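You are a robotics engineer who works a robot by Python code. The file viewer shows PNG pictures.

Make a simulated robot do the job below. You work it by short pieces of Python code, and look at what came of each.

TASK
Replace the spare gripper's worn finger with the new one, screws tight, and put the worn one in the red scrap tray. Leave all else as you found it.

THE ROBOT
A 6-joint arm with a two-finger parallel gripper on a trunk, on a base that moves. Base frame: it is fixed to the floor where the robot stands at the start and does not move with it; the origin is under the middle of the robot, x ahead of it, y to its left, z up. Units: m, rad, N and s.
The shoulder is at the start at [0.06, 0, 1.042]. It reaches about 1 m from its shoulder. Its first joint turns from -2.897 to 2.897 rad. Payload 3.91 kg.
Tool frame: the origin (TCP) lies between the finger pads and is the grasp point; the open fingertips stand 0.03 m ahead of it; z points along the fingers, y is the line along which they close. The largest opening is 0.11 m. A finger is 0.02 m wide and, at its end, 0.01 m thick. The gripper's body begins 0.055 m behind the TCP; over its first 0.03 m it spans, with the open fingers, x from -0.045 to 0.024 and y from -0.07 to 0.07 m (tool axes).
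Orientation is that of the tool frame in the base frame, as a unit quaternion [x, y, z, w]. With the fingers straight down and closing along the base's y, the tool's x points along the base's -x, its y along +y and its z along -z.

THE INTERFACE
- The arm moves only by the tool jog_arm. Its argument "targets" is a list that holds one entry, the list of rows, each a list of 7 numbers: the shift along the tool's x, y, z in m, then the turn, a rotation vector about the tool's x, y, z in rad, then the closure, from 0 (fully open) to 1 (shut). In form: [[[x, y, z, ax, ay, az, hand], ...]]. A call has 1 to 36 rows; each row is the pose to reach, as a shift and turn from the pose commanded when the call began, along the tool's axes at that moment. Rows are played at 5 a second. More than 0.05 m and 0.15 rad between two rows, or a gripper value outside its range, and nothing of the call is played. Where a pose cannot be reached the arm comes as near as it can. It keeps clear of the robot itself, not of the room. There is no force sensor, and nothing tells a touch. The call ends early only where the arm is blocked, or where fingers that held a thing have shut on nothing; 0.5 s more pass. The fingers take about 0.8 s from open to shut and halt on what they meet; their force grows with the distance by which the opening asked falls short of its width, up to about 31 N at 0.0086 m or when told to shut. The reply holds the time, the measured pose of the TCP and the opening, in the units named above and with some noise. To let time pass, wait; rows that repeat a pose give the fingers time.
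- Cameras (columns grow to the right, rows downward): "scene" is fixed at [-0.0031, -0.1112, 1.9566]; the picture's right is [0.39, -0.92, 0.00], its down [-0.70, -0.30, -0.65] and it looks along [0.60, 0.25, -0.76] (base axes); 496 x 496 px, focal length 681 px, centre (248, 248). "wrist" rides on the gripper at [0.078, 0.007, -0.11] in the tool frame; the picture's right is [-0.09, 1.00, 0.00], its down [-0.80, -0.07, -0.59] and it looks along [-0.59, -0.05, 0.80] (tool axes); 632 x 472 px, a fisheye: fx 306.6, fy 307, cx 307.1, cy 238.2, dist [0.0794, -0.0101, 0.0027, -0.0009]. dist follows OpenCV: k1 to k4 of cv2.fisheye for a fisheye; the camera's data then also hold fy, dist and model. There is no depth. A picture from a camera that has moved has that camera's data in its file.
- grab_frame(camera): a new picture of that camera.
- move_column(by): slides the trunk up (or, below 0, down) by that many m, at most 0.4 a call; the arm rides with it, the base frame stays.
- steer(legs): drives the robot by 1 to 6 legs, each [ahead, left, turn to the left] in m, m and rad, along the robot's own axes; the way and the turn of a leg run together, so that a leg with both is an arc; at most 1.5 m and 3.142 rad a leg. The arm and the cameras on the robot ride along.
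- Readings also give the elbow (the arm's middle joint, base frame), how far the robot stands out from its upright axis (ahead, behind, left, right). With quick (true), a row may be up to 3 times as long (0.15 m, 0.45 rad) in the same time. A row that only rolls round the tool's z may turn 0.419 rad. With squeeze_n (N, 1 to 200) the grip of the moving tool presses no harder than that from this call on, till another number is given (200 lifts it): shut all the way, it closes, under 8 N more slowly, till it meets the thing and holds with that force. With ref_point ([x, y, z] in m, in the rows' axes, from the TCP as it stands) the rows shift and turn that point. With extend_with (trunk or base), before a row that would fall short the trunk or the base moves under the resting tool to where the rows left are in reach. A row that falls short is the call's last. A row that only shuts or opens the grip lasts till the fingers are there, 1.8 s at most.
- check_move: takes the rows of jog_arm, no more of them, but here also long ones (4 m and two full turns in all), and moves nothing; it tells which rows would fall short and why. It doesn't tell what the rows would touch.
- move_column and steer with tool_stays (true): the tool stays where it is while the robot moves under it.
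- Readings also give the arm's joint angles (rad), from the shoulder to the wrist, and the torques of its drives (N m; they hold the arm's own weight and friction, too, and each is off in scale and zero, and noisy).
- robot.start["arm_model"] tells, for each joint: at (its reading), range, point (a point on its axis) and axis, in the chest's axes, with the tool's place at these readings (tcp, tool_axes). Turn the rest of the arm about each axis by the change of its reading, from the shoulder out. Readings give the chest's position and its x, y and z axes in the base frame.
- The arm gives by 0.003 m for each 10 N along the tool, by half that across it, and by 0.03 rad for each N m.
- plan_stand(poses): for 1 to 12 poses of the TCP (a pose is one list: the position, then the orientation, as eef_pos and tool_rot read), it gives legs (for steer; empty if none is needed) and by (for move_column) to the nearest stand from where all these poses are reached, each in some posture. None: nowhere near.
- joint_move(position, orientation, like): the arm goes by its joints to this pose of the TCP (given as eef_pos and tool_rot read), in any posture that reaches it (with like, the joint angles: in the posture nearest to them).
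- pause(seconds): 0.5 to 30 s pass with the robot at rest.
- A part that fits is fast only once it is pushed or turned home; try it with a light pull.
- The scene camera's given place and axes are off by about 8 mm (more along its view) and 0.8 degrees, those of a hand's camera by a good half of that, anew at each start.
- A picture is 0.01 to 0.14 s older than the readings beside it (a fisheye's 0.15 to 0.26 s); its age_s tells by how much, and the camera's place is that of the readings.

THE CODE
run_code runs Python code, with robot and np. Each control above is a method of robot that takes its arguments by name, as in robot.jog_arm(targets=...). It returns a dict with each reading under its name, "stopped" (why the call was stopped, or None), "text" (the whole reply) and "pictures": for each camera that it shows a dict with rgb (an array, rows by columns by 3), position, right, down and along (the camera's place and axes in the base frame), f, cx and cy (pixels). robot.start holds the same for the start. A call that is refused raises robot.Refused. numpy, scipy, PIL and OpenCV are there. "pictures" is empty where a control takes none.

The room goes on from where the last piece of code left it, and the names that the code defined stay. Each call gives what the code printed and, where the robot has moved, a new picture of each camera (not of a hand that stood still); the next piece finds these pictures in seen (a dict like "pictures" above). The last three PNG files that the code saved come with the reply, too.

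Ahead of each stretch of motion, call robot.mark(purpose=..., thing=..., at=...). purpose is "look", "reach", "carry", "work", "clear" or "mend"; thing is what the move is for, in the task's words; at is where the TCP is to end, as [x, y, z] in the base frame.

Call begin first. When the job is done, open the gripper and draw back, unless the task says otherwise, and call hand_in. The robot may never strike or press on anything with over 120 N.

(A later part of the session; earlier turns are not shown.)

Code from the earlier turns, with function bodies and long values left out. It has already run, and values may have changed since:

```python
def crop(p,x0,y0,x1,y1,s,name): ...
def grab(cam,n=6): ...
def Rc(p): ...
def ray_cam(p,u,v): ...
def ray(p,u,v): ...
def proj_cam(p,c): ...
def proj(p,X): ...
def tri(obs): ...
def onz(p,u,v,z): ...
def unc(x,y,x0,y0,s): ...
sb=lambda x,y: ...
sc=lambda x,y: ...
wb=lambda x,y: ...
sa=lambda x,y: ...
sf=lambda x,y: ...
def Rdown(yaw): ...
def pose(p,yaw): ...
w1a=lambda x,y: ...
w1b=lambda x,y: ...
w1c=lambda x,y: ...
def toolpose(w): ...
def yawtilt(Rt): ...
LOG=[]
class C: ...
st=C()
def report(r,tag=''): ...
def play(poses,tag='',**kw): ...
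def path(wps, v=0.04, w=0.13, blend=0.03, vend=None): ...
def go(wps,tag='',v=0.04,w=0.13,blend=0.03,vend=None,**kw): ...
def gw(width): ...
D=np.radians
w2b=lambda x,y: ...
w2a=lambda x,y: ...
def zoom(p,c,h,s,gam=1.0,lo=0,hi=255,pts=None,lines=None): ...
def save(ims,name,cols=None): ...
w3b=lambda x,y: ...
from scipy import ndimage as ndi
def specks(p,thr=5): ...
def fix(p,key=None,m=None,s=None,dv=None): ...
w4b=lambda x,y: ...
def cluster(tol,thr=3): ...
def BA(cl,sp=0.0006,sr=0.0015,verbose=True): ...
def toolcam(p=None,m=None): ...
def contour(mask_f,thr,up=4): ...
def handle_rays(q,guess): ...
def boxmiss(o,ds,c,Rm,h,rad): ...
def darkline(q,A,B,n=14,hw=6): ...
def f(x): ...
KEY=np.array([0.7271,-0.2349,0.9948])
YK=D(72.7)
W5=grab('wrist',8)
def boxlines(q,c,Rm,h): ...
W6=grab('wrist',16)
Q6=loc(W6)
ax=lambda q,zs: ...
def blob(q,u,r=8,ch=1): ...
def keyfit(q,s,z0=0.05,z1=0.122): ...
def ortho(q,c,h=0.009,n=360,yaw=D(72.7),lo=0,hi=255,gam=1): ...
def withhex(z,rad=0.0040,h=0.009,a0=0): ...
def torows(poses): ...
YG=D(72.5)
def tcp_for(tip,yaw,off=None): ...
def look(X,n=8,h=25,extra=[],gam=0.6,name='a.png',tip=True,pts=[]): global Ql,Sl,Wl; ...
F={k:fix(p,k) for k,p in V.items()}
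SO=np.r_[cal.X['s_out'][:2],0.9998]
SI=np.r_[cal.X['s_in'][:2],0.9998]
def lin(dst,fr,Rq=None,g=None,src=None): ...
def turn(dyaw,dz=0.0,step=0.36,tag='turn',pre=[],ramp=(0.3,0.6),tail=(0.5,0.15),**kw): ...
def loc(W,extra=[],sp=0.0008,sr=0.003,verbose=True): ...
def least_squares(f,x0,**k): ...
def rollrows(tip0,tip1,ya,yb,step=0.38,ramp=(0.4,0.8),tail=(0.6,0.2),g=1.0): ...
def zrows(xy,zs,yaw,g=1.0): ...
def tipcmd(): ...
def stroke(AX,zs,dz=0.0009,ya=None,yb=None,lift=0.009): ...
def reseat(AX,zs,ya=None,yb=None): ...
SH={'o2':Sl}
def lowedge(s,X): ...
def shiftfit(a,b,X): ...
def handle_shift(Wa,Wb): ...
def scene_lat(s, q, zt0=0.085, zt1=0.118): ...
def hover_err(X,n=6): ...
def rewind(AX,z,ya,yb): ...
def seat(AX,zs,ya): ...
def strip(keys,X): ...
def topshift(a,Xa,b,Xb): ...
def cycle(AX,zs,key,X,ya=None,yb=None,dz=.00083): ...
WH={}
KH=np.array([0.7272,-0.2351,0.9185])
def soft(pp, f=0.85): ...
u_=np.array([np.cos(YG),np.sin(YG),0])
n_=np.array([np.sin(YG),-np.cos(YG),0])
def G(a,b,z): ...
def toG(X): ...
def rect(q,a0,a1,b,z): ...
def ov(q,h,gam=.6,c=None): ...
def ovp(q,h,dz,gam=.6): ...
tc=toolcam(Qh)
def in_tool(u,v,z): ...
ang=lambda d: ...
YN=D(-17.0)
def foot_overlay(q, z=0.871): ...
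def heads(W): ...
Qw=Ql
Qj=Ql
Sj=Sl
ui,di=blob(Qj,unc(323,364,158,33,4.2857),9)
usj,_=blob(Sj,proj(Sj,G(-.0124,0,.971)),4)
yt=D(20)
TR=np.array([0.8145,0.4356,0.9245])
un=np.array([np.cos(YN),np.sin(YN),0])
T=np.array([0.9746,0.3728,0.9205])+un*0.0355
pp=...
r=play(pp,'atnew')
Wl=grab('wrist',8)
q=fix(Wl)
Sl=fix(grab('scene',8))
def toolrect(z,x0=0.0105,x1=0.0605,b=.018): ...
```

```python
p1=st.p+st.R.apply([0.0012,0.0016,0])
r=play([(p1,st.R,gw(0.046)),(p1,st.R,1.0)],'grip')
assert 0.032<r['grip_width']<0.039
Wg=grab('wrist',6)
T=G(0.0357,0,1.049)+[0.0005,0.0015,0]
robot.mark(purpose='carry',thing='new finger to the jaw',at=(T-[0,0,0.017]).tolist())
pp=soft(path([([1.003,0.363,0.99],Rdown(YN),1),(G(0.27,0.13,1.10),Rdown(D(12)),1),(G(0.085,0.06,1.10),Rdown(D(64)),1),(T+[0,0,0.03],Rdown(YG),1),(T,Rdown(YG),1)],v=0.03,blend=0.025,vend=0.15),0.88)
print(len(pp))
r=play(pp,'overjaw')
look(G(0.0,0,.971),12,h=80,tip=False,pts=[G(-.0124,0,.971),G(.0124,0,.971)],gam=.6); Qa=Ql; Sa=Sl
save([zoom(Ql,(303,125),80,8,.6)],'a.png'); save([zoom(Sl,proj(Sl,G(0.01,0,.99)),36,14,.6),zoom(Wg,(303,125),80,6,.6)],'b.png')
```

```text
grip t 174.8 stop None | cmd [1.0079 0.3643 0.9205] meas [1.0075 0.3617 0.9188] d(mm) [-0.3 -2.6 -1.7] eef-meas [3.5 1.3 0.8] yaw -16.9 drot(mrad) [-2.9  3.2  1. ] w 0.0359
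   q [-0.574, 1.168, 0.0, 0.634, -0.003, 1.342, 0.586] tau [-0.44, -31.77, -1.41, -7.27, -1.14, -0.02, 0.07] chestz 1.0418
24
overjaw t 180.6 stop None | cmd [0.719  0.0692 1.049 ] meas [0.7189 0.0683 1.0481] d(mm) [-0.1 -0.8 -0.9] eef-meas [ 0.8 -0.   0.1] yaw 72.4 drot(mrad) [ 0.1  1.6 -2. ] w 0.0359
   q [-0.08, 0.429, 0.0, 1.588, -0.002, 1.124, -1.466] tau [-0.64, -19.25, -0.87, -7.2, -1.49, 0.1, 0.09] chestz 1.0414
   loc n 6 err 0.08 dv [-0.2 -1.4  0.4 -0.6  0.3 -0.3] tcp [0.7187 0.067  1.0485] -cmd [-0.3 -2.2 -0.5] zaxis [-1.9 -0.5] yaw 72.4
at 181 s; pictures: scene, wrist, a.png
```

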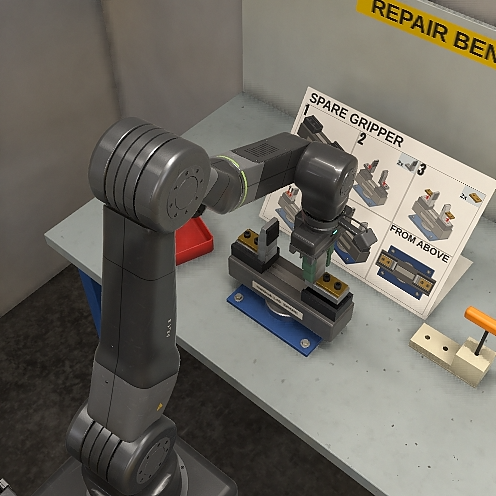

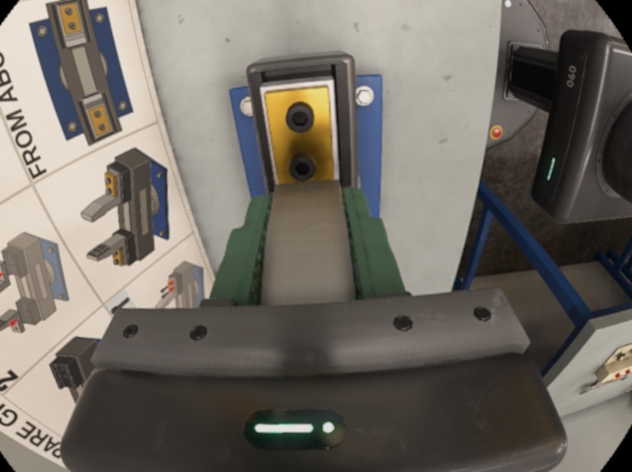

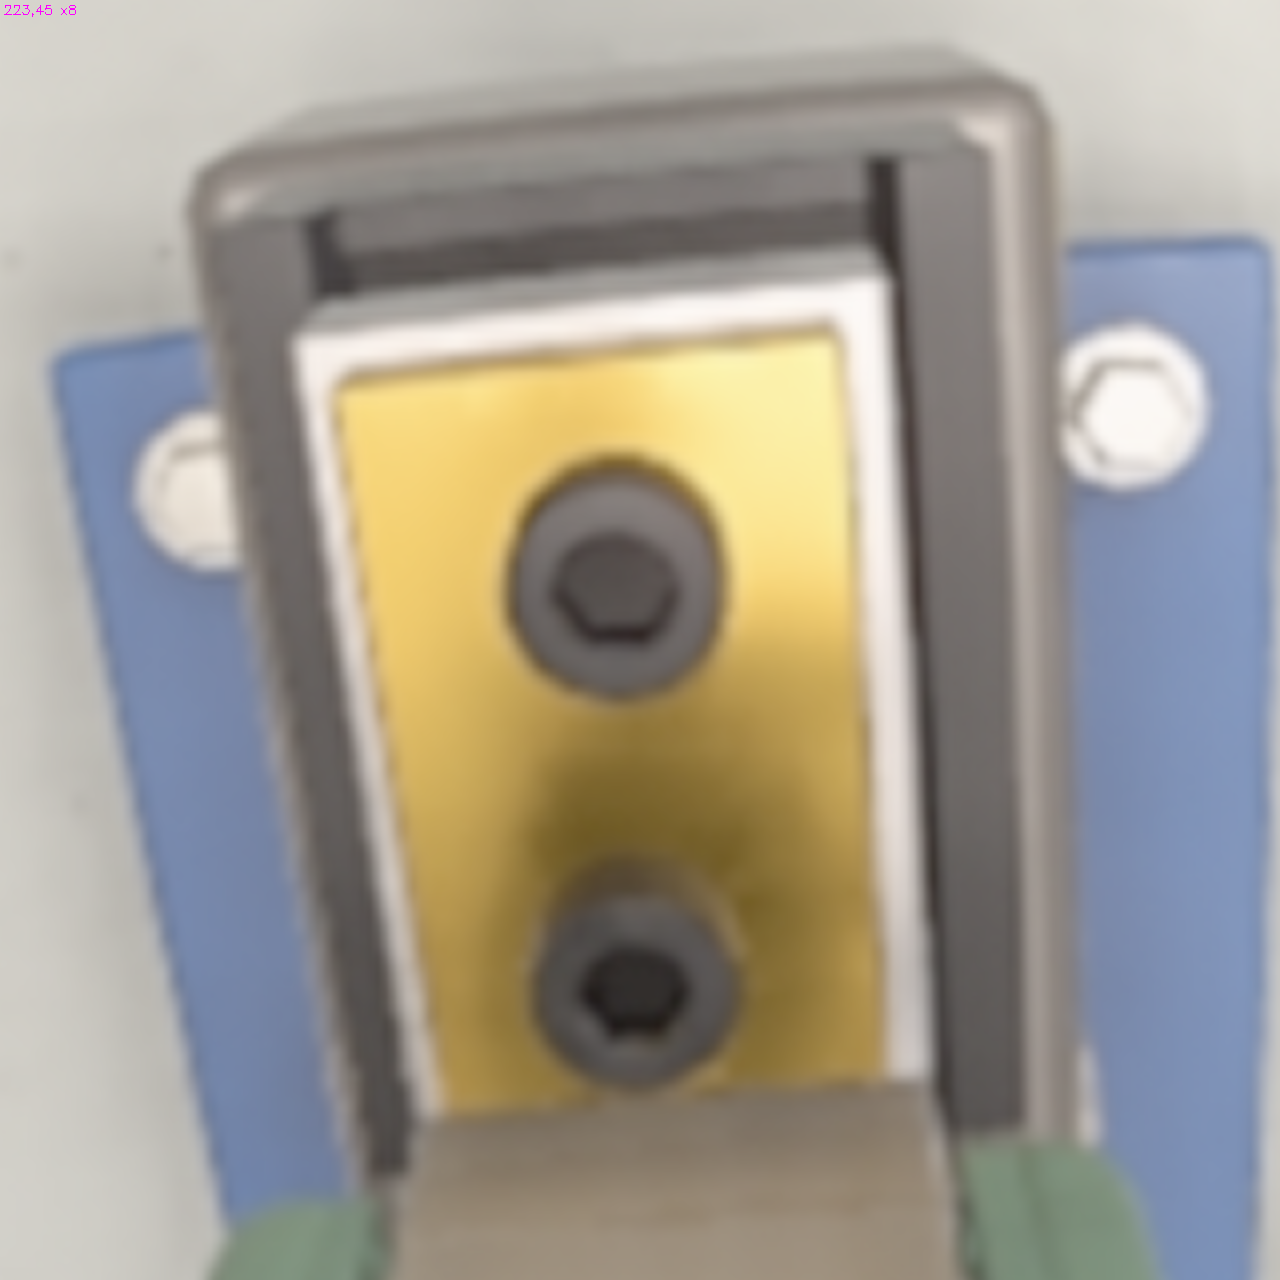

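```python
ua=lambda x,y:unc(x,y,223,45,8)
def pair(a,b,wd):
    z=least_squares(lambda z:[np.linalg.norm(in_tool(*a,z[0])-in_tool(*b,z[0]))*1e3-wd],[0.045],x_scale=1e-3).x[0]; return in_tool(*a,z),in_tool(*b,z)
print('end',*pair(ua(291,340),ua(890,277),35.8)); print('inner',*pair(ua(418,1120),ua(930,1078),35.8))
zf=0.9195-0.875
ho=in_tool(*ua(616,584),zf-.012); hi=in_tool(*ua(634,990),zf-.012); fe=(in_tool(*ua(291,340),zf)+in_tool(*ua(890,277),zf))/2
print(ho,hi,fe)
for nm,q in(('loc',Qa),('raw',fix(Wl))):
    w=lambda t:toG(q['tp']+q['tR']@t)
    print(nm,'outer',w(ho),'inner',w(hi),'foot end',w(fe),'ridges',toG(onz(q,*ua(208,232),.9796)),toG(onz(q,*ua(990,148),.9796)),'inner edges',toG(onz(q,*ua(305,222),.9796)),toG(onz(q,*ua(898,157),.9796)))
uw=lambda x,y:unc(x,y,224,54,3.75)
print('worn view ridges',toG(onz(Qw,*uw(79,90),.9796)),toG(onz(Qw,*uw(481,52),.9796)),'foot',toG(onz(Qw,*uw(138,117),.9875)),toG(onz(Qw,*uw(420,87),.9875)),'holes',toG(onz(Qw,*uw(288,206),.9875)),toG(onz(Qw,*uw(306,380),.9875)))
uj=lambda x,y:unc(x,y,158,33,4.2857)
print('jaw view ridges',toG(onz(Qj,*uj(107,148),.9796)),toG(onz(Qj,*uj(437,90),.9796)),'floor',toG(onz(Qj,*uj(258,552),.971)),toG(onz(Qj,*uj(453,528),.971)))
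save([zoom(Sa,proj(Sa,G(0.01,0,.99)),36,9,.6),zoom(Wg,(303,125),80,4,.6)],'a.png')
```

```text
end [ 0.06   -0.0179  0.0464] [0.0603 0.0179 0.0464]
inner [ 0.006  -0.018   0.0478] [0.0061 0.0178 0.0478]
[0.0463 0.0006 0.0325] [ 0.0211 -0.0009  0.0325] [0.0604 0.0001 0.0445]
loc outer [ -11.2   -0.3 1016. ] inner [  13.9    1.2 1016. ] foot end [ -25.4    0.2 1004. ] ridges [-30.   26.5 979.6] [-30.3 -26.3 979.6] inner edges [-29.8  19.8 979.6] [-30.1 -20.1 979.6]
raw outer [  -9.9   -0.6 1015.6] inner [  15.3    1.  1015.6] foot end [ -24.    -0.1 1003.6] ridges [-28.6  26.2 979.6] [-28.9 -26.5 979.6] inner edges [-28.4  19.5 979.6] [-28.7 -20.3 979.6]
worn view ridges [-30.2  26.3 979.6] [-29.9 -26.3 979.6] foot [-26.6  17.8 987.5] [-26.9 -17.6 987.5] holes [-13.    0.2 987.5] [ 11.4   0.3 987.5]
jaw view ridges [-30.   25.3 979.6] [-29.8 -27.7 979.6] floor [ 44.9  18.9 971. ] [ 44.7 -17.6 971. ]
at 181 s; pictures: a.png
```

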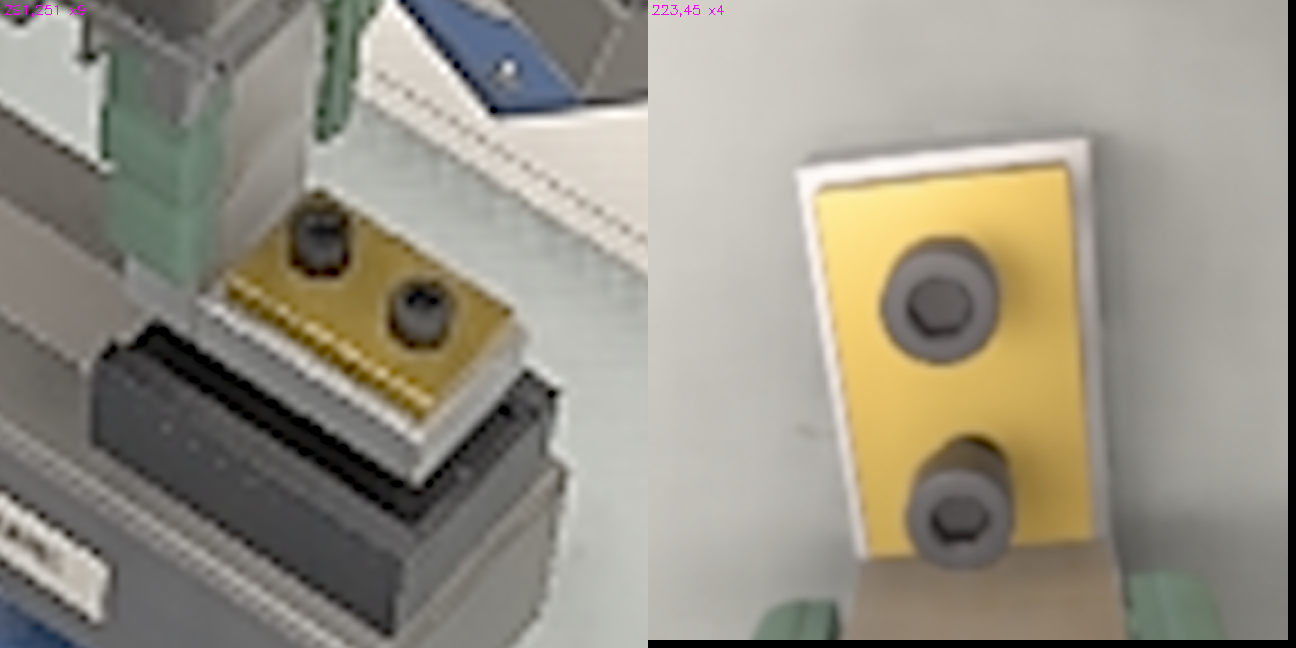

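```python
p0=st.p-u_*0.0011-n_*0.0003
r=play([(np.r_[p0[:2],z],st.R,1) for z in(1.047,1.0435,1.0405,1.038,1.035,1.0325,1.0315,1.0313)],'seatfinger')
look(G(0.0,0,.971),12,h=80,tip=False,gam=.6); Qb=Ql; Sb=Sl
P=np.array([G(a,0,0.9998+d) for a in(-.0124,.0124) for d in(0,.004,.008)])
w=lambda t:toG(Ql['tp']+Ql['tR']@t); print('foot end',w(fe))
save([zoom(Ql,(303,130),80,4.5,.6,pts=proj(Ql,P)),zoom(Sl,proj(Sl,G(0.0,0,.99)),24,15,.6,pts=proj(Sl,P))],'a.png')
```

```text
seatfinger t 182.3 stop None | cmd [0.7184 0.0682 1.0313] meas [0.7178 0.0682 1.0313] d(mm) [-0.5  0.  -0. ] eef-meas [ 0.2 -0.3 -0.2] yaw 72.3 drot(mrad) [-2.4  2.  -3. ] w 0.0359
   q [-0.08, 0.45, 0.0, 1.613, -0.003, 1.077, -1.464] tau [-0.57, -18.72, -0.86, -6.85, -1.39, 0.28, 0.03] chestz 1.0414
   loc n 7 err 0.15 dv [ 0.3 -1.2  1.5  0.7 -0.1  0.6] tcp [0.7181 0.067  1.0327] -cmd [-0.3 -1.2  1.4] zaxis [-2.  -1.7] yaw 72.4
foot end [-25.6  -0.4 988.4]
at 182 s; pictures: scene, wrist, a.png
```

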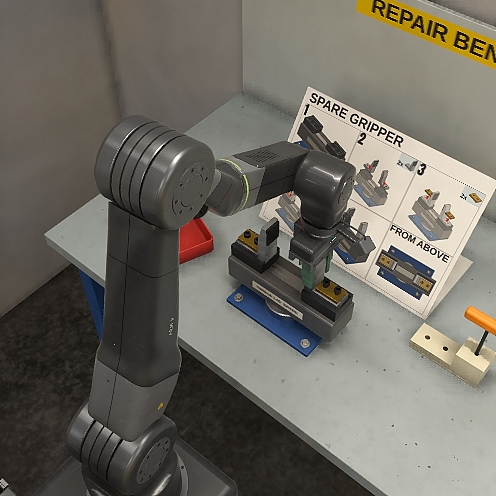

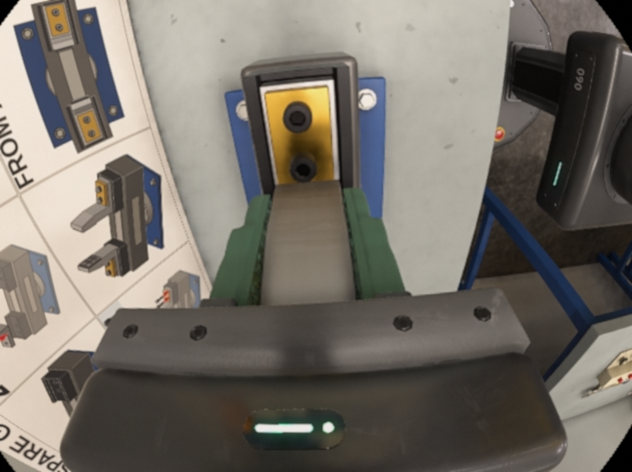

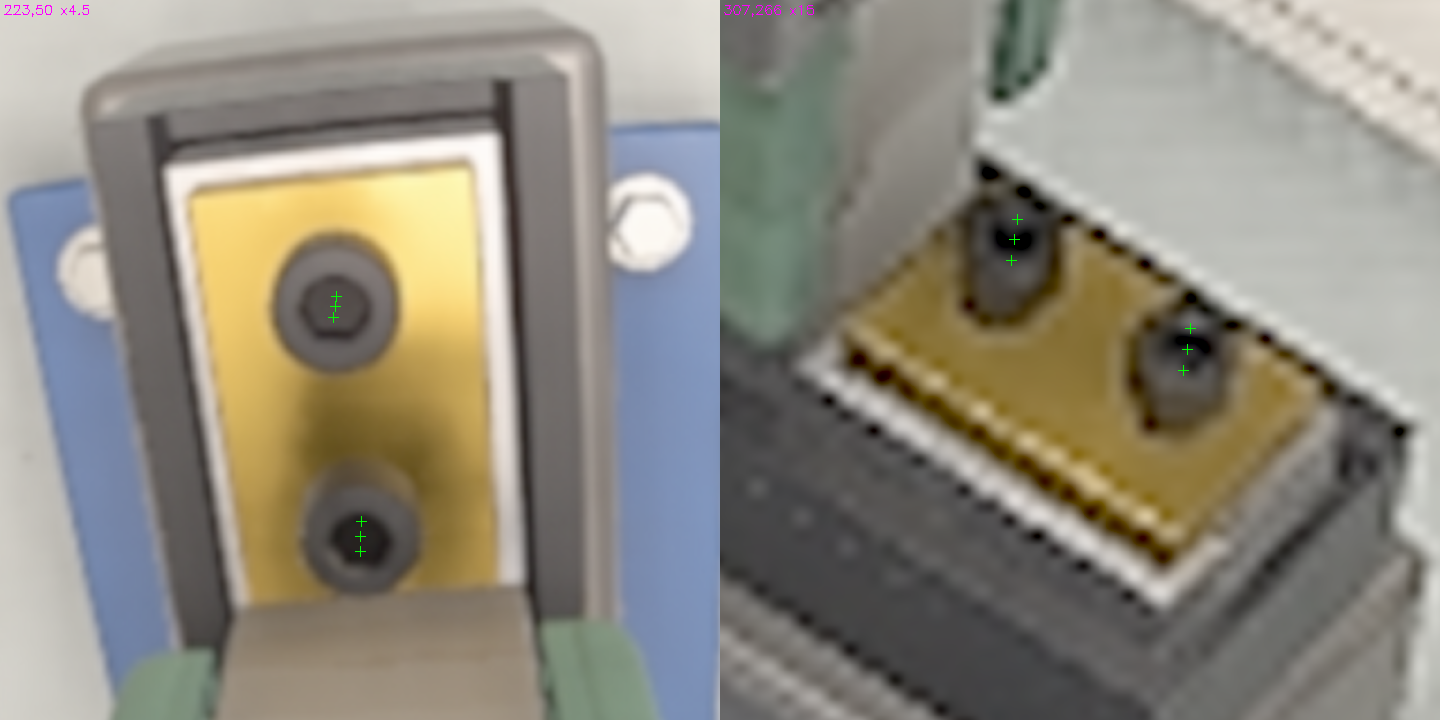

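```python
r=play(lin(st.p-[0,0,0.002]-u_*0.0003,[.7,1]),'press')
robot.mark(purpose='clear',thing='new finger',at=G(-0.03,0.005,1.06).tolist())
r=play([(st.p,st.R,gw(0.056))],'release')
Wr=grab('wrist',12); Qr=loc(Wr); Sr=fix(grab('scene',8))
KEY2=KEY+[0.0002,0.0008,0]
robot.mark(purpose='reach',thing='hex key',at=KEY2.tolist())
pp=soft(path([(G(-0.03,0.003,1.06),Rdown(YG),gw(0.056)),(KEY2+u_*0.035+[0,0,0.068],Rdown(YK),gw(0.045)),(KEY2,Rdown(YK),gw(0.036))],blend=0.025,vend=0.2))
r=play(pp,'atkey')
W8=grab('wrist',8); Q8=loc(W8); S8=fix(grab('scene',12))
print(handle_shift(W5,W8),'hole in tool',Q8['tR'].T@(KH-Q8['tp']))
save([zoom(W5,(310,200),100,3),zoom(W8,(310,200),100,3)],'a.png')
save([withhex(ortho(Qr,X+[0,0,.004],lo=5,hi=110),0.0035) for X in(SO,SI)]+[zoom(S8,proj(S8,G(0,0,.99)),18,10,.6,pts=proj(S8,P))],'b.png')
```

```text
press t 182.8 stop None | cmd [0.7183 0.0679 1.0293] meas [0.7179 0.0679 1.0313] d(mm) [-0.4 -0.   2. ] eef-meas [ 0.1 -0.3 -0.2] yaw 72.3 drot(mrad) [-1.9  2.4 -2.7] w 0.0359
   q [-0.079, 0.452, 0.0, 1.611, -0.002, 1.077, -1.466] tau [-0.14, -16.56, -0.95, -6.21, -1.35, 0.06, 0.08] chestz 1.0415
release t 183.7 stop None | cmd [0.7183 0.0679 1.0293] meas [0.7168 0.067  1.0293] d(mm) [-1.5 -0.9 -0. ] eef-meas [ 1.1  0.1 -0.9] yaw 72.4 drot(mrad) [ 0.   3.5 -2.1] w 0.0556
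   q [-0.079, 0.456, 0.0, 1.614, -0.002, 1.072, -1.468] tau [-0.74, -17.6, -0.85, -6.29, -1.24, -0.07, 0.12] chestz 1.0414
   loc n 5 err 0.07 dv [ 1.  -0.8  0.6 -1.3 -1.1  0.6] tcp [0.7178 0.0663 1.0299] -cmd [-0.5 -1.7  0.6] zaxis [-2.5 -1.3] yaw 72.4
atkey t 187.3 stop None | cmd [ 0.7273 -0.2341  0.9948] meas [ 0.7271 -0.2338  0.9947] d(mm) [-0.2  0.3 -0.1] eef-meas [ 1.3 -0.5 -1.4] yaw 72.5 drot(mrad) [ 3.8  1.8 -3.9] w 0.0356
   q [0.431, 0.855, 0.0, 1.038, 0.002, 1.248, -1.981] tau [-0.41, -26.57, -0.99, -7.24, -1.28, -0.01, 0.15] chestz 1.0406
   loc n 36 err 0.08 dv [-0.5 -1.4  0.  -1.  -1.5  0.1] tcp [ 0.7265 -0.2352  0.9948] -cmd [-0.8 -1.1 -0. ] zaxis [-0.3  2.8] yaw 72.5
[array([38.21, 36.65]), array([39.99, 35.76])] hole in tool [-0.0001 -0.0007  0.0763]
at 187 s; pictures: scene, wrist, a.png, b.png
```

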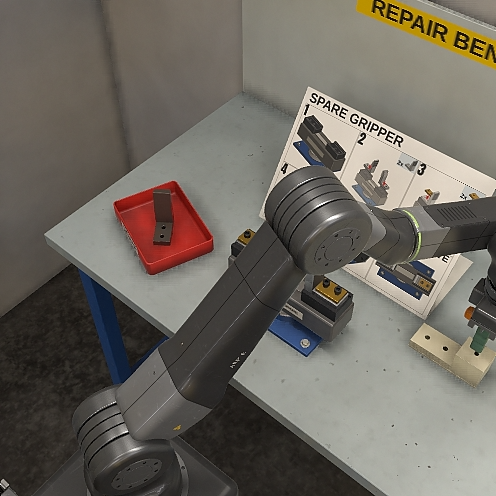

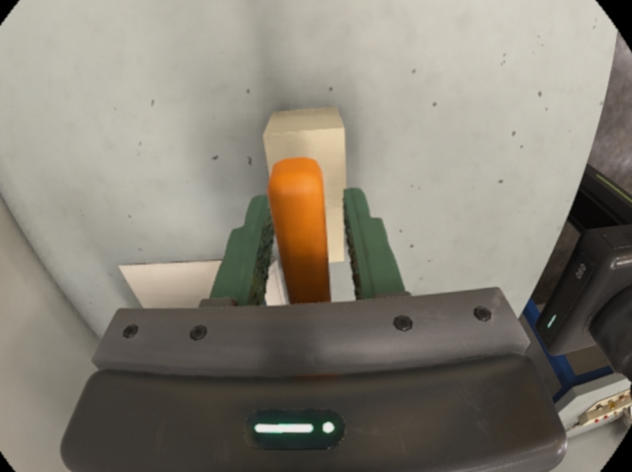

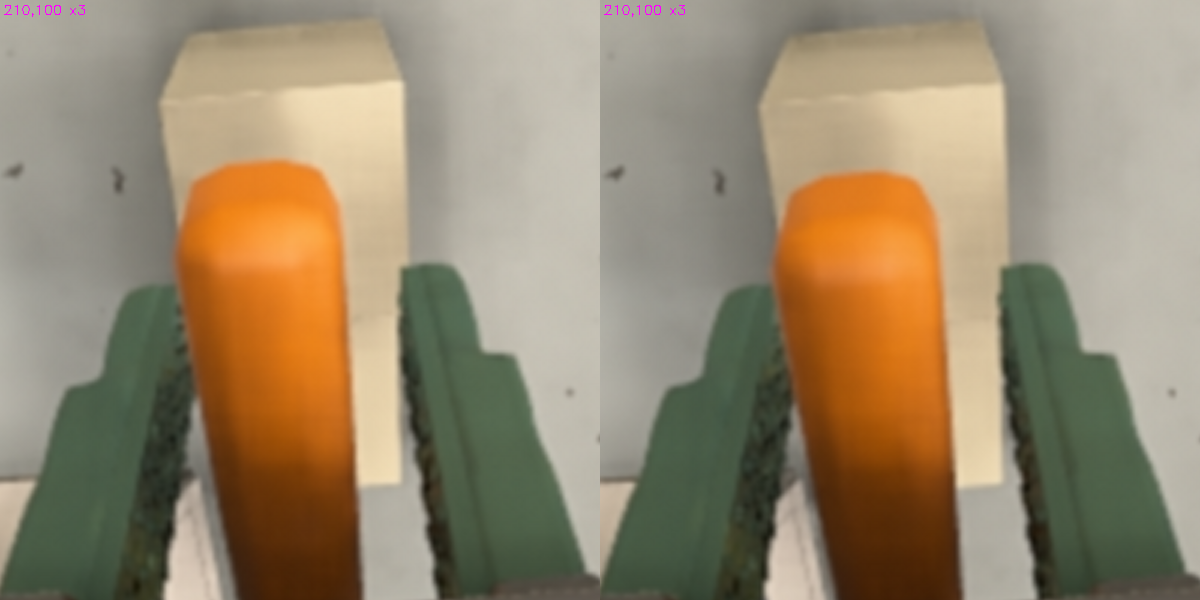

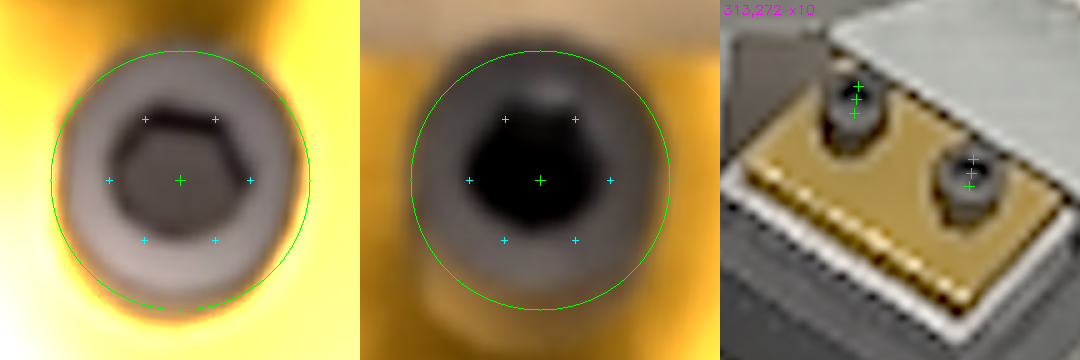

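```python
r=play([(st.p,st.R,1.0)],'grip')
robot.mark(purpose='carry',thing='hex key to the outer screw',at=[0.704,0.022,1.14])
r=play(soft(path([(KEY+[0,0,0.09],Rdown(YK),1.0)],v=0.025)),'lift')
W9=grab('wrist',16); Q9=loc(W9); S9=fix(grab('scene',12))
keyfit(Q9,S9,0.075,0.122); print(handle_shift(W6,W9))
save([zoom(Q6,(305,155),25,8,pts=proj(Q6,ax(Q6,[.1,.11,.12,.13]))),zoom(Q9,(305,155),25,8,pts=proj(Q9,ax(Q9,[.1,.11,.12,.13]))),zoom(S9,(471,345),25,8,pts=proj(S9,ax(Q9,[.1,.11,.12,.13])))],'a.png')
def hexfit(q,X):
    g=ndi.gaussian_filter(q['rgb'].astype(float).mean(2),.3); a=np.linspace(0,2*np.pi,120,endpoint=False); X=X.copy()
    def ring(X):
        return np.mean([ndi.map_coordinates(g,proj(q,X+rr*(np.outer(np.cos(a),n_)+np.outer(np.sin(a),u_)))[:,::-1].T,order=3) for rr in np.arange(.0026,.0040,.0002)],0)
    v=ring(X); c=(v*np.exp(6j*a)).mean()
    return round(float(np.degrees(np.angle(-c))/6),1),round(abs(c),2)
for q in(Qr,Qb): print([hexfit(q,X+[0,0,.004]+u_*.0005) for X in(SO,SI)])
print([hexfit(F['W3'],X) for X in(SO,SI)])
save([withhex(ortho(q,X+[0,0,.004],lo=0,hi=hi),0.0035) for q in(Qr,Qb) for X,hi in((SO,90),(SI,45))],'b.png')
```

```text
grip t 188.0 stop None | cmd [ 0.7273 -0.2341  0.9948] meas [ 0.7262 -0.2357  0.9941] d(mm) [-1.1 -1.6 -0.7] eef-meas [2.  1.5 0.7] yaw 72.5 drot(mrad) [ 4.6  2.9 -3.8] w 0.0179
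   q [0.433, 0.855, 0.0, 1.038, 0.002, 1.25, -1.983] tau [-0.67, -26.27, -1.06, -7.23, -1.26, -0.06, 0.08] chestz 1.0406
lift t 189.7 stop None | cmd [ 0.7271 -0.2349  1.0848] meas [ 0.7268 -0.236   1.0848] d(mm) [-0.3 -1.1  0. ] eef-meas [-0.4  1.6 -0. ] yaw 72.5 drot(mrad) [ 6.   3.6 -3.1] w 0.0177
   q [0.433, 0.778, 0.0, 0.911, 0.002, 1.454, -1.983] tau [-0.49, -25.82, -0.92, -8.23, -1.28, 0.02, 0.09] chestz 1.0406
   loc n 44 err 0.06 dv [-0.1  0.8 -1.6 -1.5 -3.  -0.8] tcp [ 0.7267 -0.2353  1.0832] -cmd [-0.4 -0.4 -1.6] zaxis [-0.6  4.5] yaw 72.5
tip xy mm [ 0.6397 -1.0559] [ 0.1 -0.   0.   0.  -0.1  0.2  0.1  0.1  0.1 -0.  -0.   0.   0.   0.  -0.1  0.  -0.1 -0.2  0. ] [306.8892 147.2465] [8.55 8.4  8.4  8.4  8.25]
[array([38.24, 37.1 ]), array([38.5 , 36.64])]
[(-9.6, np.float64(0.81)), (-0.9, np.float64(0.99))]
[(-12.0, np.float64(0.37)), (-3.7, np.float64(1.02))]
[(-0.8, np.float64(0.42)), (1.8, np.float64(0.7))]
at 190 s; pictures: scene, wrist, a.png, b.png
```

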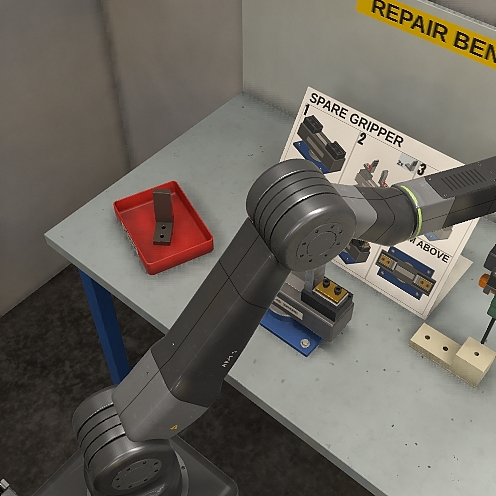

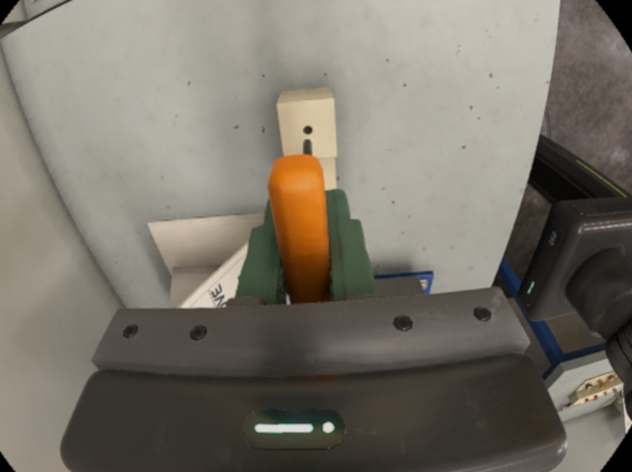

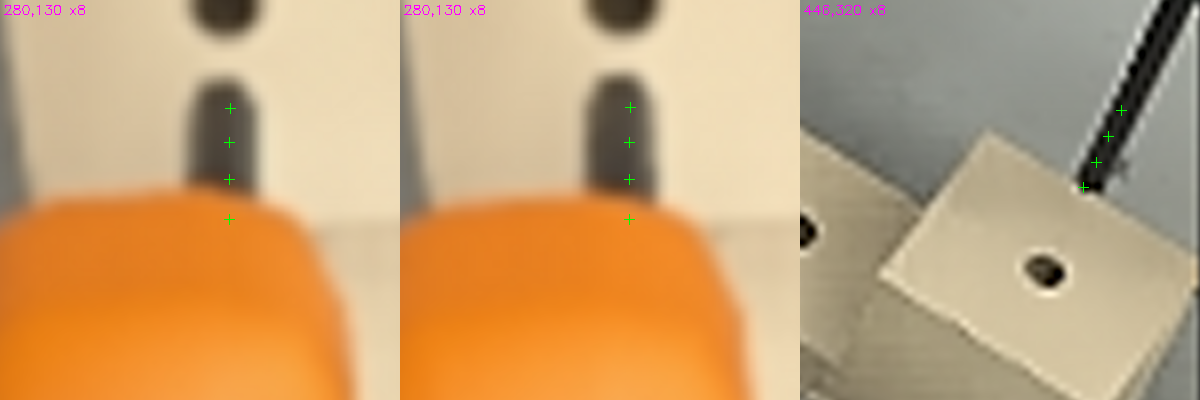

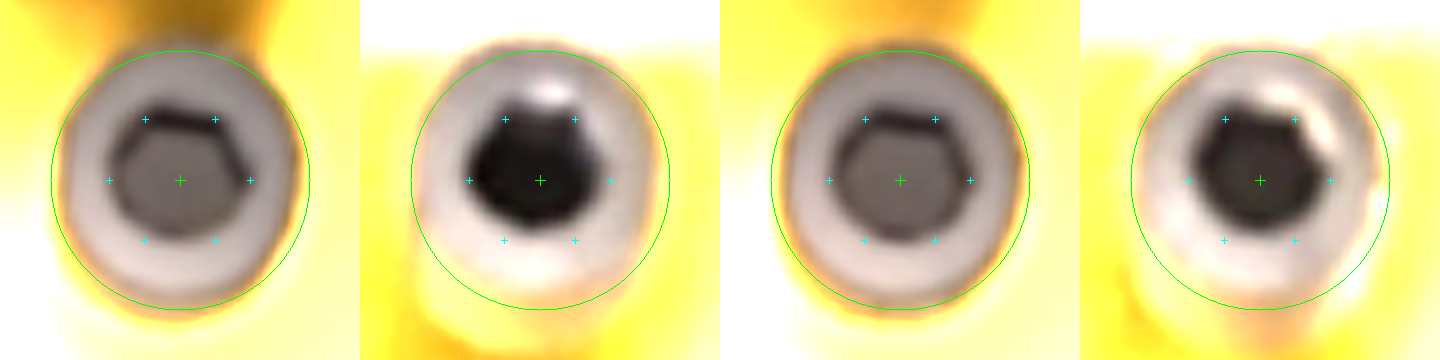

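```python
TIP=np.array([0.0004,-0.0009,0.131])
YS=YG+D(60-9); AXO=np.array([0.7039,0.0229])
T=tcp_for(np.r_[AXO,1.009],YS)
pp=soft(path([([0.72,-0.13,1.15],Rdown(YG+D(20)),1),([T[0],T[1]-0.003,1.16],Rdown(YS),1),(T,Rdown(YS),1)],blend=0.03,vend=0.15))
r=play(pp,'overSO'); e=hover_err(SO+[0,0,.004]+u_*.0003,10)
```

```text
overSO t 193.2 stop None | cmd [0.7029 0.0227 1.14  ] meas [0.7016 0.0223 1.141 ] d(mm) [-1.3 -0.4  1. ] eef-meas [ 0.3  0.4 -1.2] yaw 123.3 drot(mrad) [-2.3  3.  -4.2] w 0.0177
   q [0.028, 0.34, 0.0, 1.426, -0.002, 1.375, -2.464] tau [-0.09, -16.03, -1.17, -7.74, -1.33, 0.07, 0.04] chestz 1.0412
   loc n 21 err 0.07 dv [ 0.7 -0.  -0.7  1.7 -2.9  1.2] tcp [0.7024 0.0223 1.1403] -cmd [-0.6 -0.5  0.3] zaxis [-0.1 -0.6] yaw 123.3
   tip [0.7033 0.0223 1.0093] tip-X [-0.7  0.2  5.5]
   wrist [-0.7  0.2] scene lat 0.6 [ 0.18 -0.98] reading [-1.8  0.1] est [-0.6 -0.1]
at 193 s; pictures: scene, wrist, a.png
```

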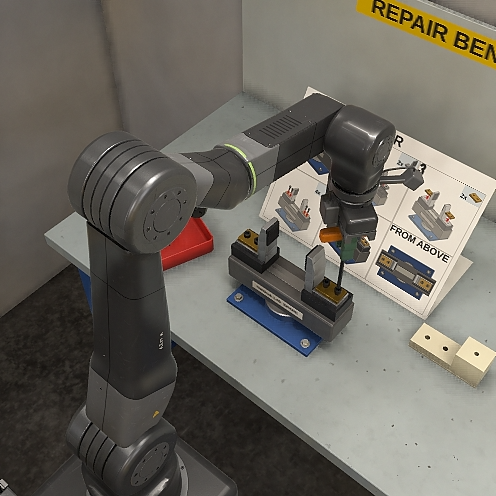

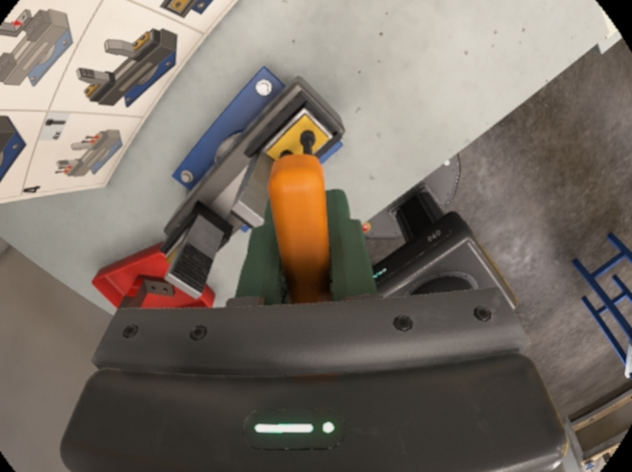

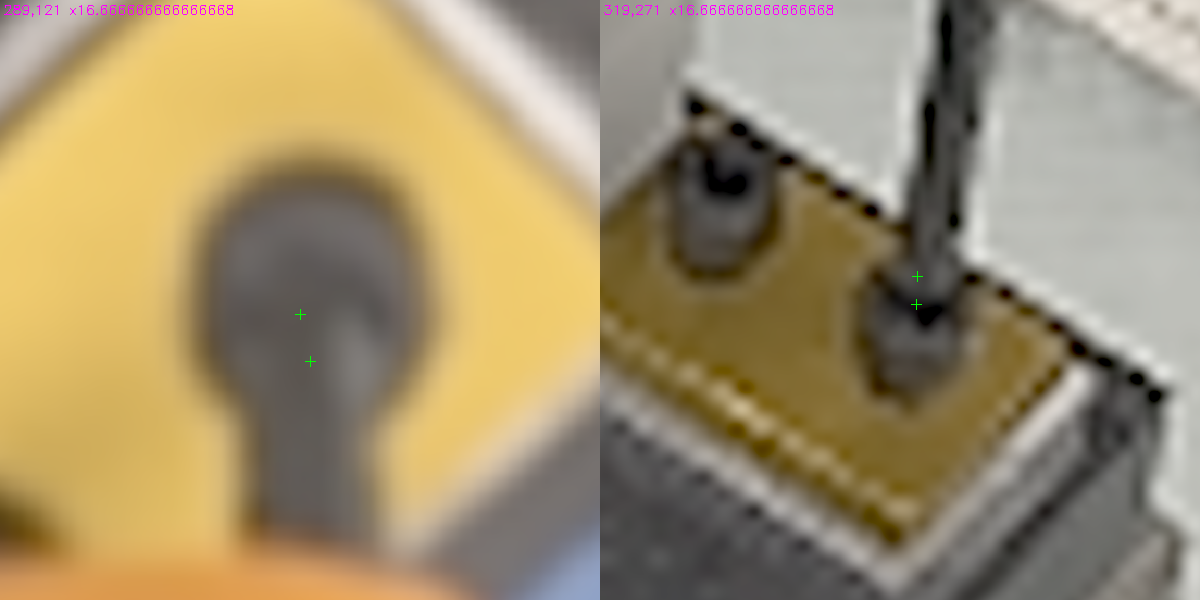

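```python
AXO=np.array([0.7041,0.0227]); zs=0.9982; YE=YS-D(300)
robot.mark(purpose='work',thing='outer screw (screw in)',at=tcp_for(np.r_[AXO,zs],YS).tolist())
r=play(zrows(AXO,zs+np.array([.0085,.006,.0035,.001,0]),YS),'seat')
assert st.mp[2]-st.p[2]<0.0035,'not seated'
zs=stroke(AXO,zs,-0.00083,YS,YE,lift=0.0105); look(SO); SH['to1']=Sl; WH['to1']=Ql
```

```text
seat t 194.2 stop None | cmd [0.7031 0.0225 1.1292] meas [0.7036 0.0228 1.1316] d(mm) [0.4 0.3 2.4] eef-meas [-0.4 -0.  -0.4] yaw 123.3 drot(mrad) [ 1.1  0.5 -3.2] w 0.0177
   q [0.031, 0.347, 0.0, 1.442, 0.002, 1.353, -2.468] tau [0.07, -15.22, -1.23, -6.71, -1.48, -0.22, 0.09] chestz 1.0413
stroke t 197.7 stop None | cmd [0.7038 0.0218 1.1284] meas [0.7033 0.0208 1.1311] d(mm) [-0.5 -1.   2.7] eef-meas [ 0.   0.3 -1.2] yaw -176.1 drot(mrad) [-0.5  6.5  6.3] w 0.0177
   q [0.031, 0.356, 0.0, 1.435, -0.002, 1.358, 2.759] tau [-0.46, -15.39, -0.92, -6.4, -1.25, -0.42, 0.05] chestz 1.0412
lift t 198.6 stop None | cmd [0.7038 0.0218 1.1389] meas [0.702  0.0208 1.1396] d(mm) [-1.8 -1.   0.7] eef-meas [ 2.4  1.3 -0.6] yaw -176.8 drot(mrad) [-0.9 -1.3 -5.9] w 0.0177
   q [0.031, 0.342, 0.0, 1.424, 0.002, 1.374, 2.77] tau [-0.86, -16.62, -0.73, -7.85, -1.36, 0.04, 0.1] chestz 1.0412
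   loc n 33 err 0.11 dv [ 1.3  0.4 -1.4  1.5 -0.1  0.3] tcp [0.7033 0.0212 1.1382] -cmd [-0.4 -0.6 -0.7] zaxis [1.3 0.5] yaw -176.8
   tip [0.7038 0.0222 1.0072] tip-X [-0.1  0.4  7.4]
at 199 s; pictures: scene, wrist, a.png
```

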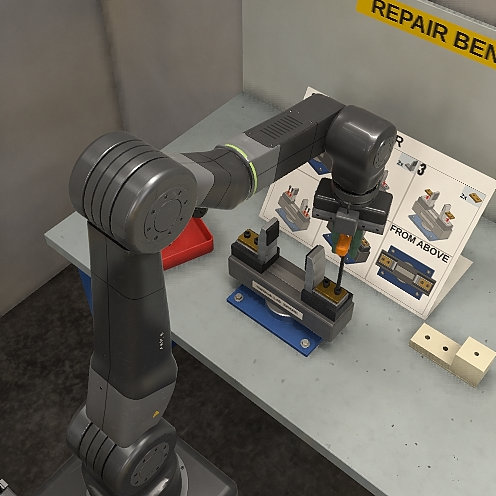

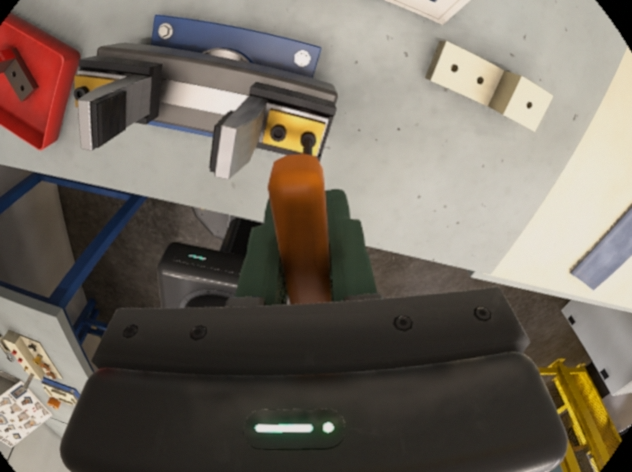

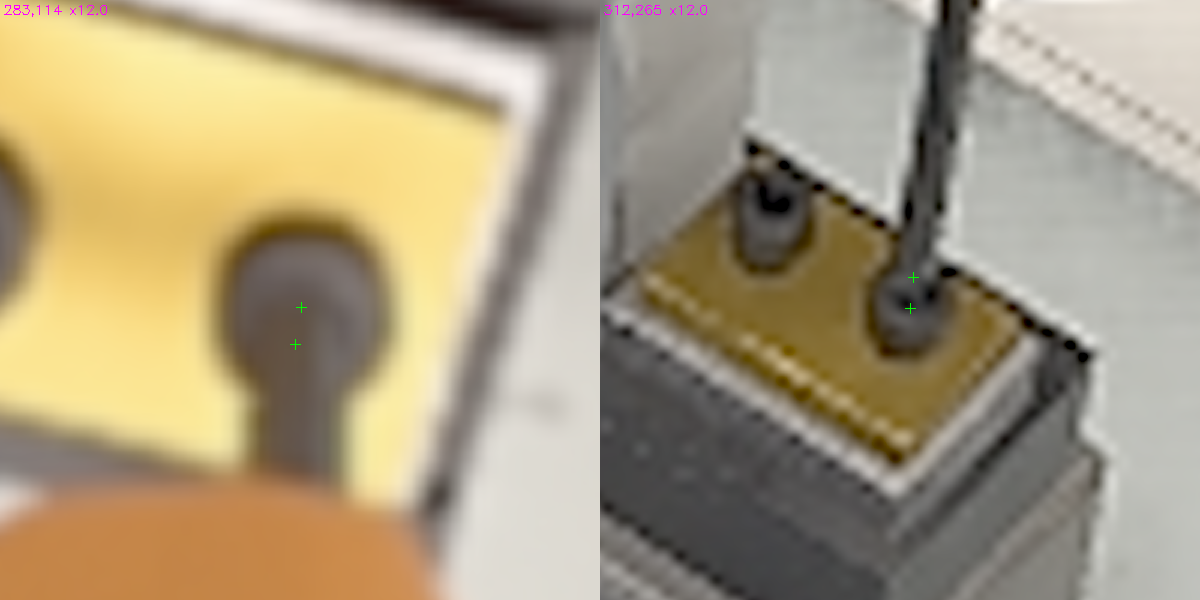

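```python
def tcycle(AX,zs,key,X,ys,ye,dz=-.00083):
    play(rollrows(tipcmd(),np.r_[AX,zs+0.0105],st.ye,ys)+zrows(AX,zs+np.array([.007,.004,.0015,0]),ys),'reseat')
    assert st.mp[2]-st.p[2]<0.0038,'not seated'
    r=play(rollrows(np.r_[AX,zs],np.r_[AX,zs+dz],ys,ye)+zrows(AX,zs+dz+.0105*np.array([.4,.85,1]),ye),'stroke+lift'); st.ye=ye
    assert not r['stopped']
    look(X); SH[key]=Sl; WH[key]=Ql
    return zs+dz
st.ye=YE; zs+=0.0003
for k in(2,3,4): zs=tcycle(AXO,zs,f'to{k}',SO,YS+D(2),YE)
strip(['to1','to2','to3','to4'],SO)
```

```text
reseat t 202.8 stop None | cmd [0.7031 0.0225 1.1287] meas [0.7014 0.0212 1.1312] d(mm) [-1.7 -1.3  2.6] eef-meas [ 1.4  0.4 -1.2] yaw 125.2 drot(mrad) [ 3.4  2.5 -5.5] w 0.0177
   q [0.033, 0.351, 0.0, 1.44, 0.003, 1.353, -2.503] tau [0.58, -14.16, -1.0, -6.45, -1.42, -0.28, 0.05] chestz 1.0413
stroke+lift t 206.8 stop None | cmd [0.7038 0.0218 1.1383] meas [0.7036 0.0218 1.1374] d(mm) [-0.1  0.1 -1. ] eef-meas [ 1.4  1.1 -0.7] yaw -176.7 drot(mrad) [-3.6  2.5 -2.7] w 0.0177
   q [0.028, 0.346, 0.0, 1.424, -0.003, 1.372, 2.772] tau [0.2, -16.39, -0.7, -7.78, -1.22, 0.01, 0.01] chestz 1.0412
   loc n 32 err 0.10 dv [ 0.5 -0.4 -2.   1.4  2.1  1.3] tcp [0.7042 0.0214 1.1354] -cmd [ 0.4 -0.3 -3. ] zaxis [-4.6 -2.2] yaw -176.6
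   tip [0.7039 0.0221 1.0044] tip-X [-0.   0.3  4.6]
reseat t 211.1 stop None | cmd [0.7031 0.0225 1.1278] meas [0.7014 0.021  1.1345] d(mm) [-1.8 -1.5  6.7] eef-meas [ 1.4  0.2 -0.4] yaw 125.4 drot(mrad) [-5.6  1.9 -2.5] w 0.0177
   q [0.03, 0.349, 0.0, 1.435, -0.005, 1.358, -2.499] tau [0.31, -8.54, -0.9, -2.81, -0.31, -0.51, 0.02] chestz 1.042
Traceback (most recent call last):
  File "code65", line 10, in <module>
    for k in(2,3,4): zs=tcycle(AXO,zs,f'to{k}',SO,YS+D(2),YE)
                        ~~~~~~^^^^^^^^^^^^^^^^^^^^^^^^^^^^^^^
  File "code65", line 4, in tcycle
    assert st.mp[2]-st.p[2]<0.0038,'not seated'
           ^^^^^^^^^^^^^^^^^^^^^^^
AssertionError: not seated
at 211 s; pictures: scene, wrist, a.png
```

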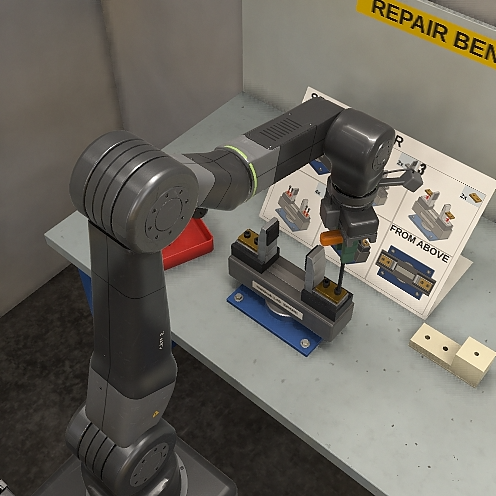

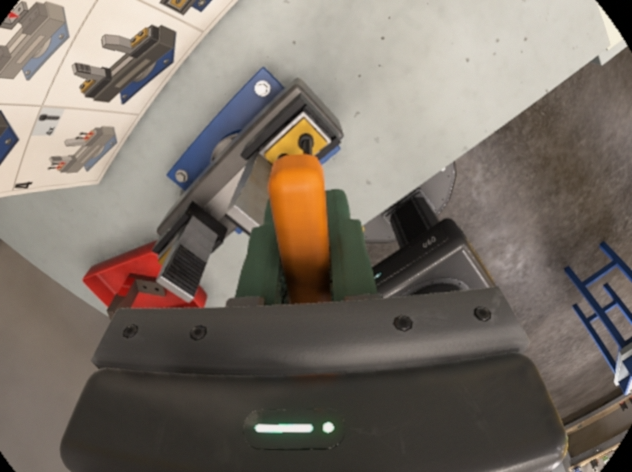

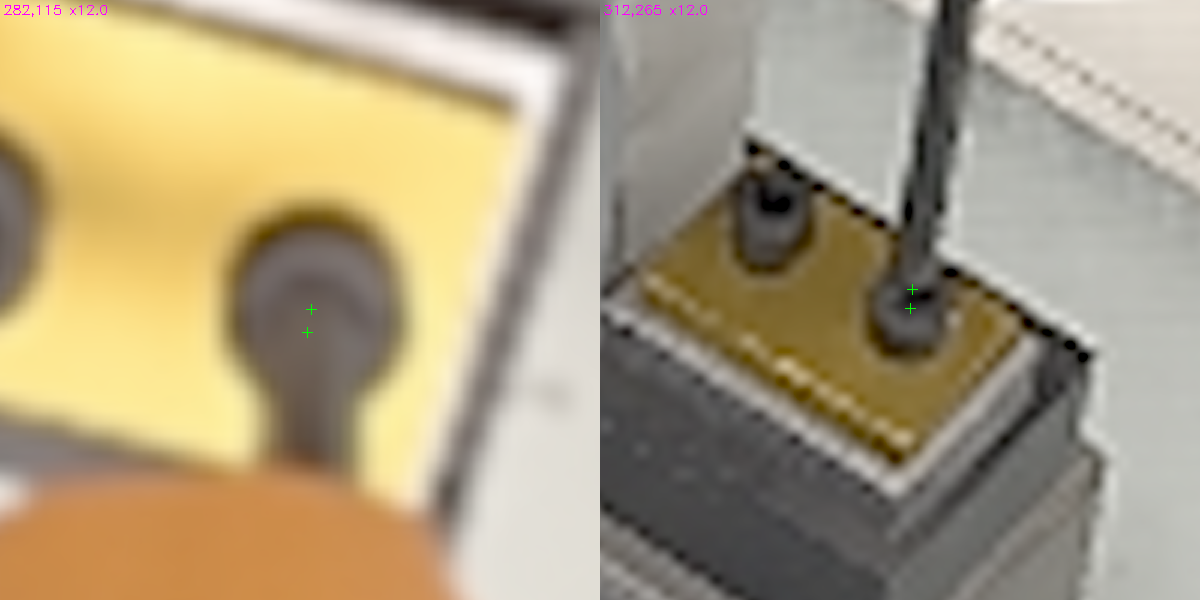

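```python
e=hover_err(SO+[0,0,.0025],10)
for L in LOG:
    if L['tag'] in('seat','reseat','insert'):
        p,Rt=toolpose(L['cam']); tp=p+Rt.apply(TIP); X=SO if tp[1]<0.035 else SI
        print(L['r']['time'],L['tag'],'cmd',np.round((L['cp']+L['cR'].apply(TIP)-X)*1e3,1),'read',np.round((tp-X)*1e3,1))
```

```text
loc n 22 err 0.06 dv [ 0.8 -0.2 -0.1  0.9 -1.1 -2.4] tcp [0.7022 0.0208 1.1344] -cmd [-1.  -1.7  6.6] zaxis [-0.9 -4.7] yaw 125.2
   tip [0.703  0.0204 1.0034] tip-X [-0.9 -1.4  1.1]
   wrist [-0.9 -1.4] scene lat 0.0 [ 0.18 -0.98] reading [-1.9 -1.3] est [-0.9 -1.4]
26.0 insert cmd [-0.9 -0.2 -3.7] read [-1.  -0.2 -3.6]
36.9 reseat cmd [-0.5 -0.  -4.5] read [ 0.4  0.6 -3.3]
45.7 reseat cmd [-0.5 -0.  -3.1] read [-1.   1.4 -2.2]
54.4 reseat cmd [-0.5 -0.  -2.6] read [-1.5 -0.8  3.7]
55.9 reseat cmd [ 0.4  0.5 -2.6] read [ 0.2 -0.5 -1.2]
65.1 seat cmd [ 0.1  0.6 -1.8] read [ 1.1  0.4 -0.1]
73.8 reseat cmd [ 0.1  0.6 -0.6] read [-1.3  0.7  0.2]
83.9 seat cmd [ 0.3  1.1 -5. ] read [-0.3  1.  -4.1]
92.7 reseat cmd [ 0.3  1.1 -4.2] read [-0.7  1.2 -3.8]
101.3 reseat cmd [ 0.3  1.1 -3.3] read [-0.8  1.8 -2.2]
109.6 reseat cmd [ 0.3  1.1 -2.5] read [ 0.4 -0.2 -1.1]
118.0 reseat cmd [ 0.3  1.1 -1.7] read [-0.1  0.1 -0.4]
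126.2 reseat cmd [ 0.3  1.1 -1.1] read [-0.2 -0.2  1.7]
194.2 seat cmd [ 0.2  0.9 -1.6] read [0.5 1.3 0.8]
202.8 reseat cmd [ 0.2  0.9 -2.1] read [-1.9 -0.   0.4]
211.1 reseat cmd [ 0.2  0.9 -3. ] read [-1.9 -1.3  3.7]
at 211 s; pictures: a.png
```

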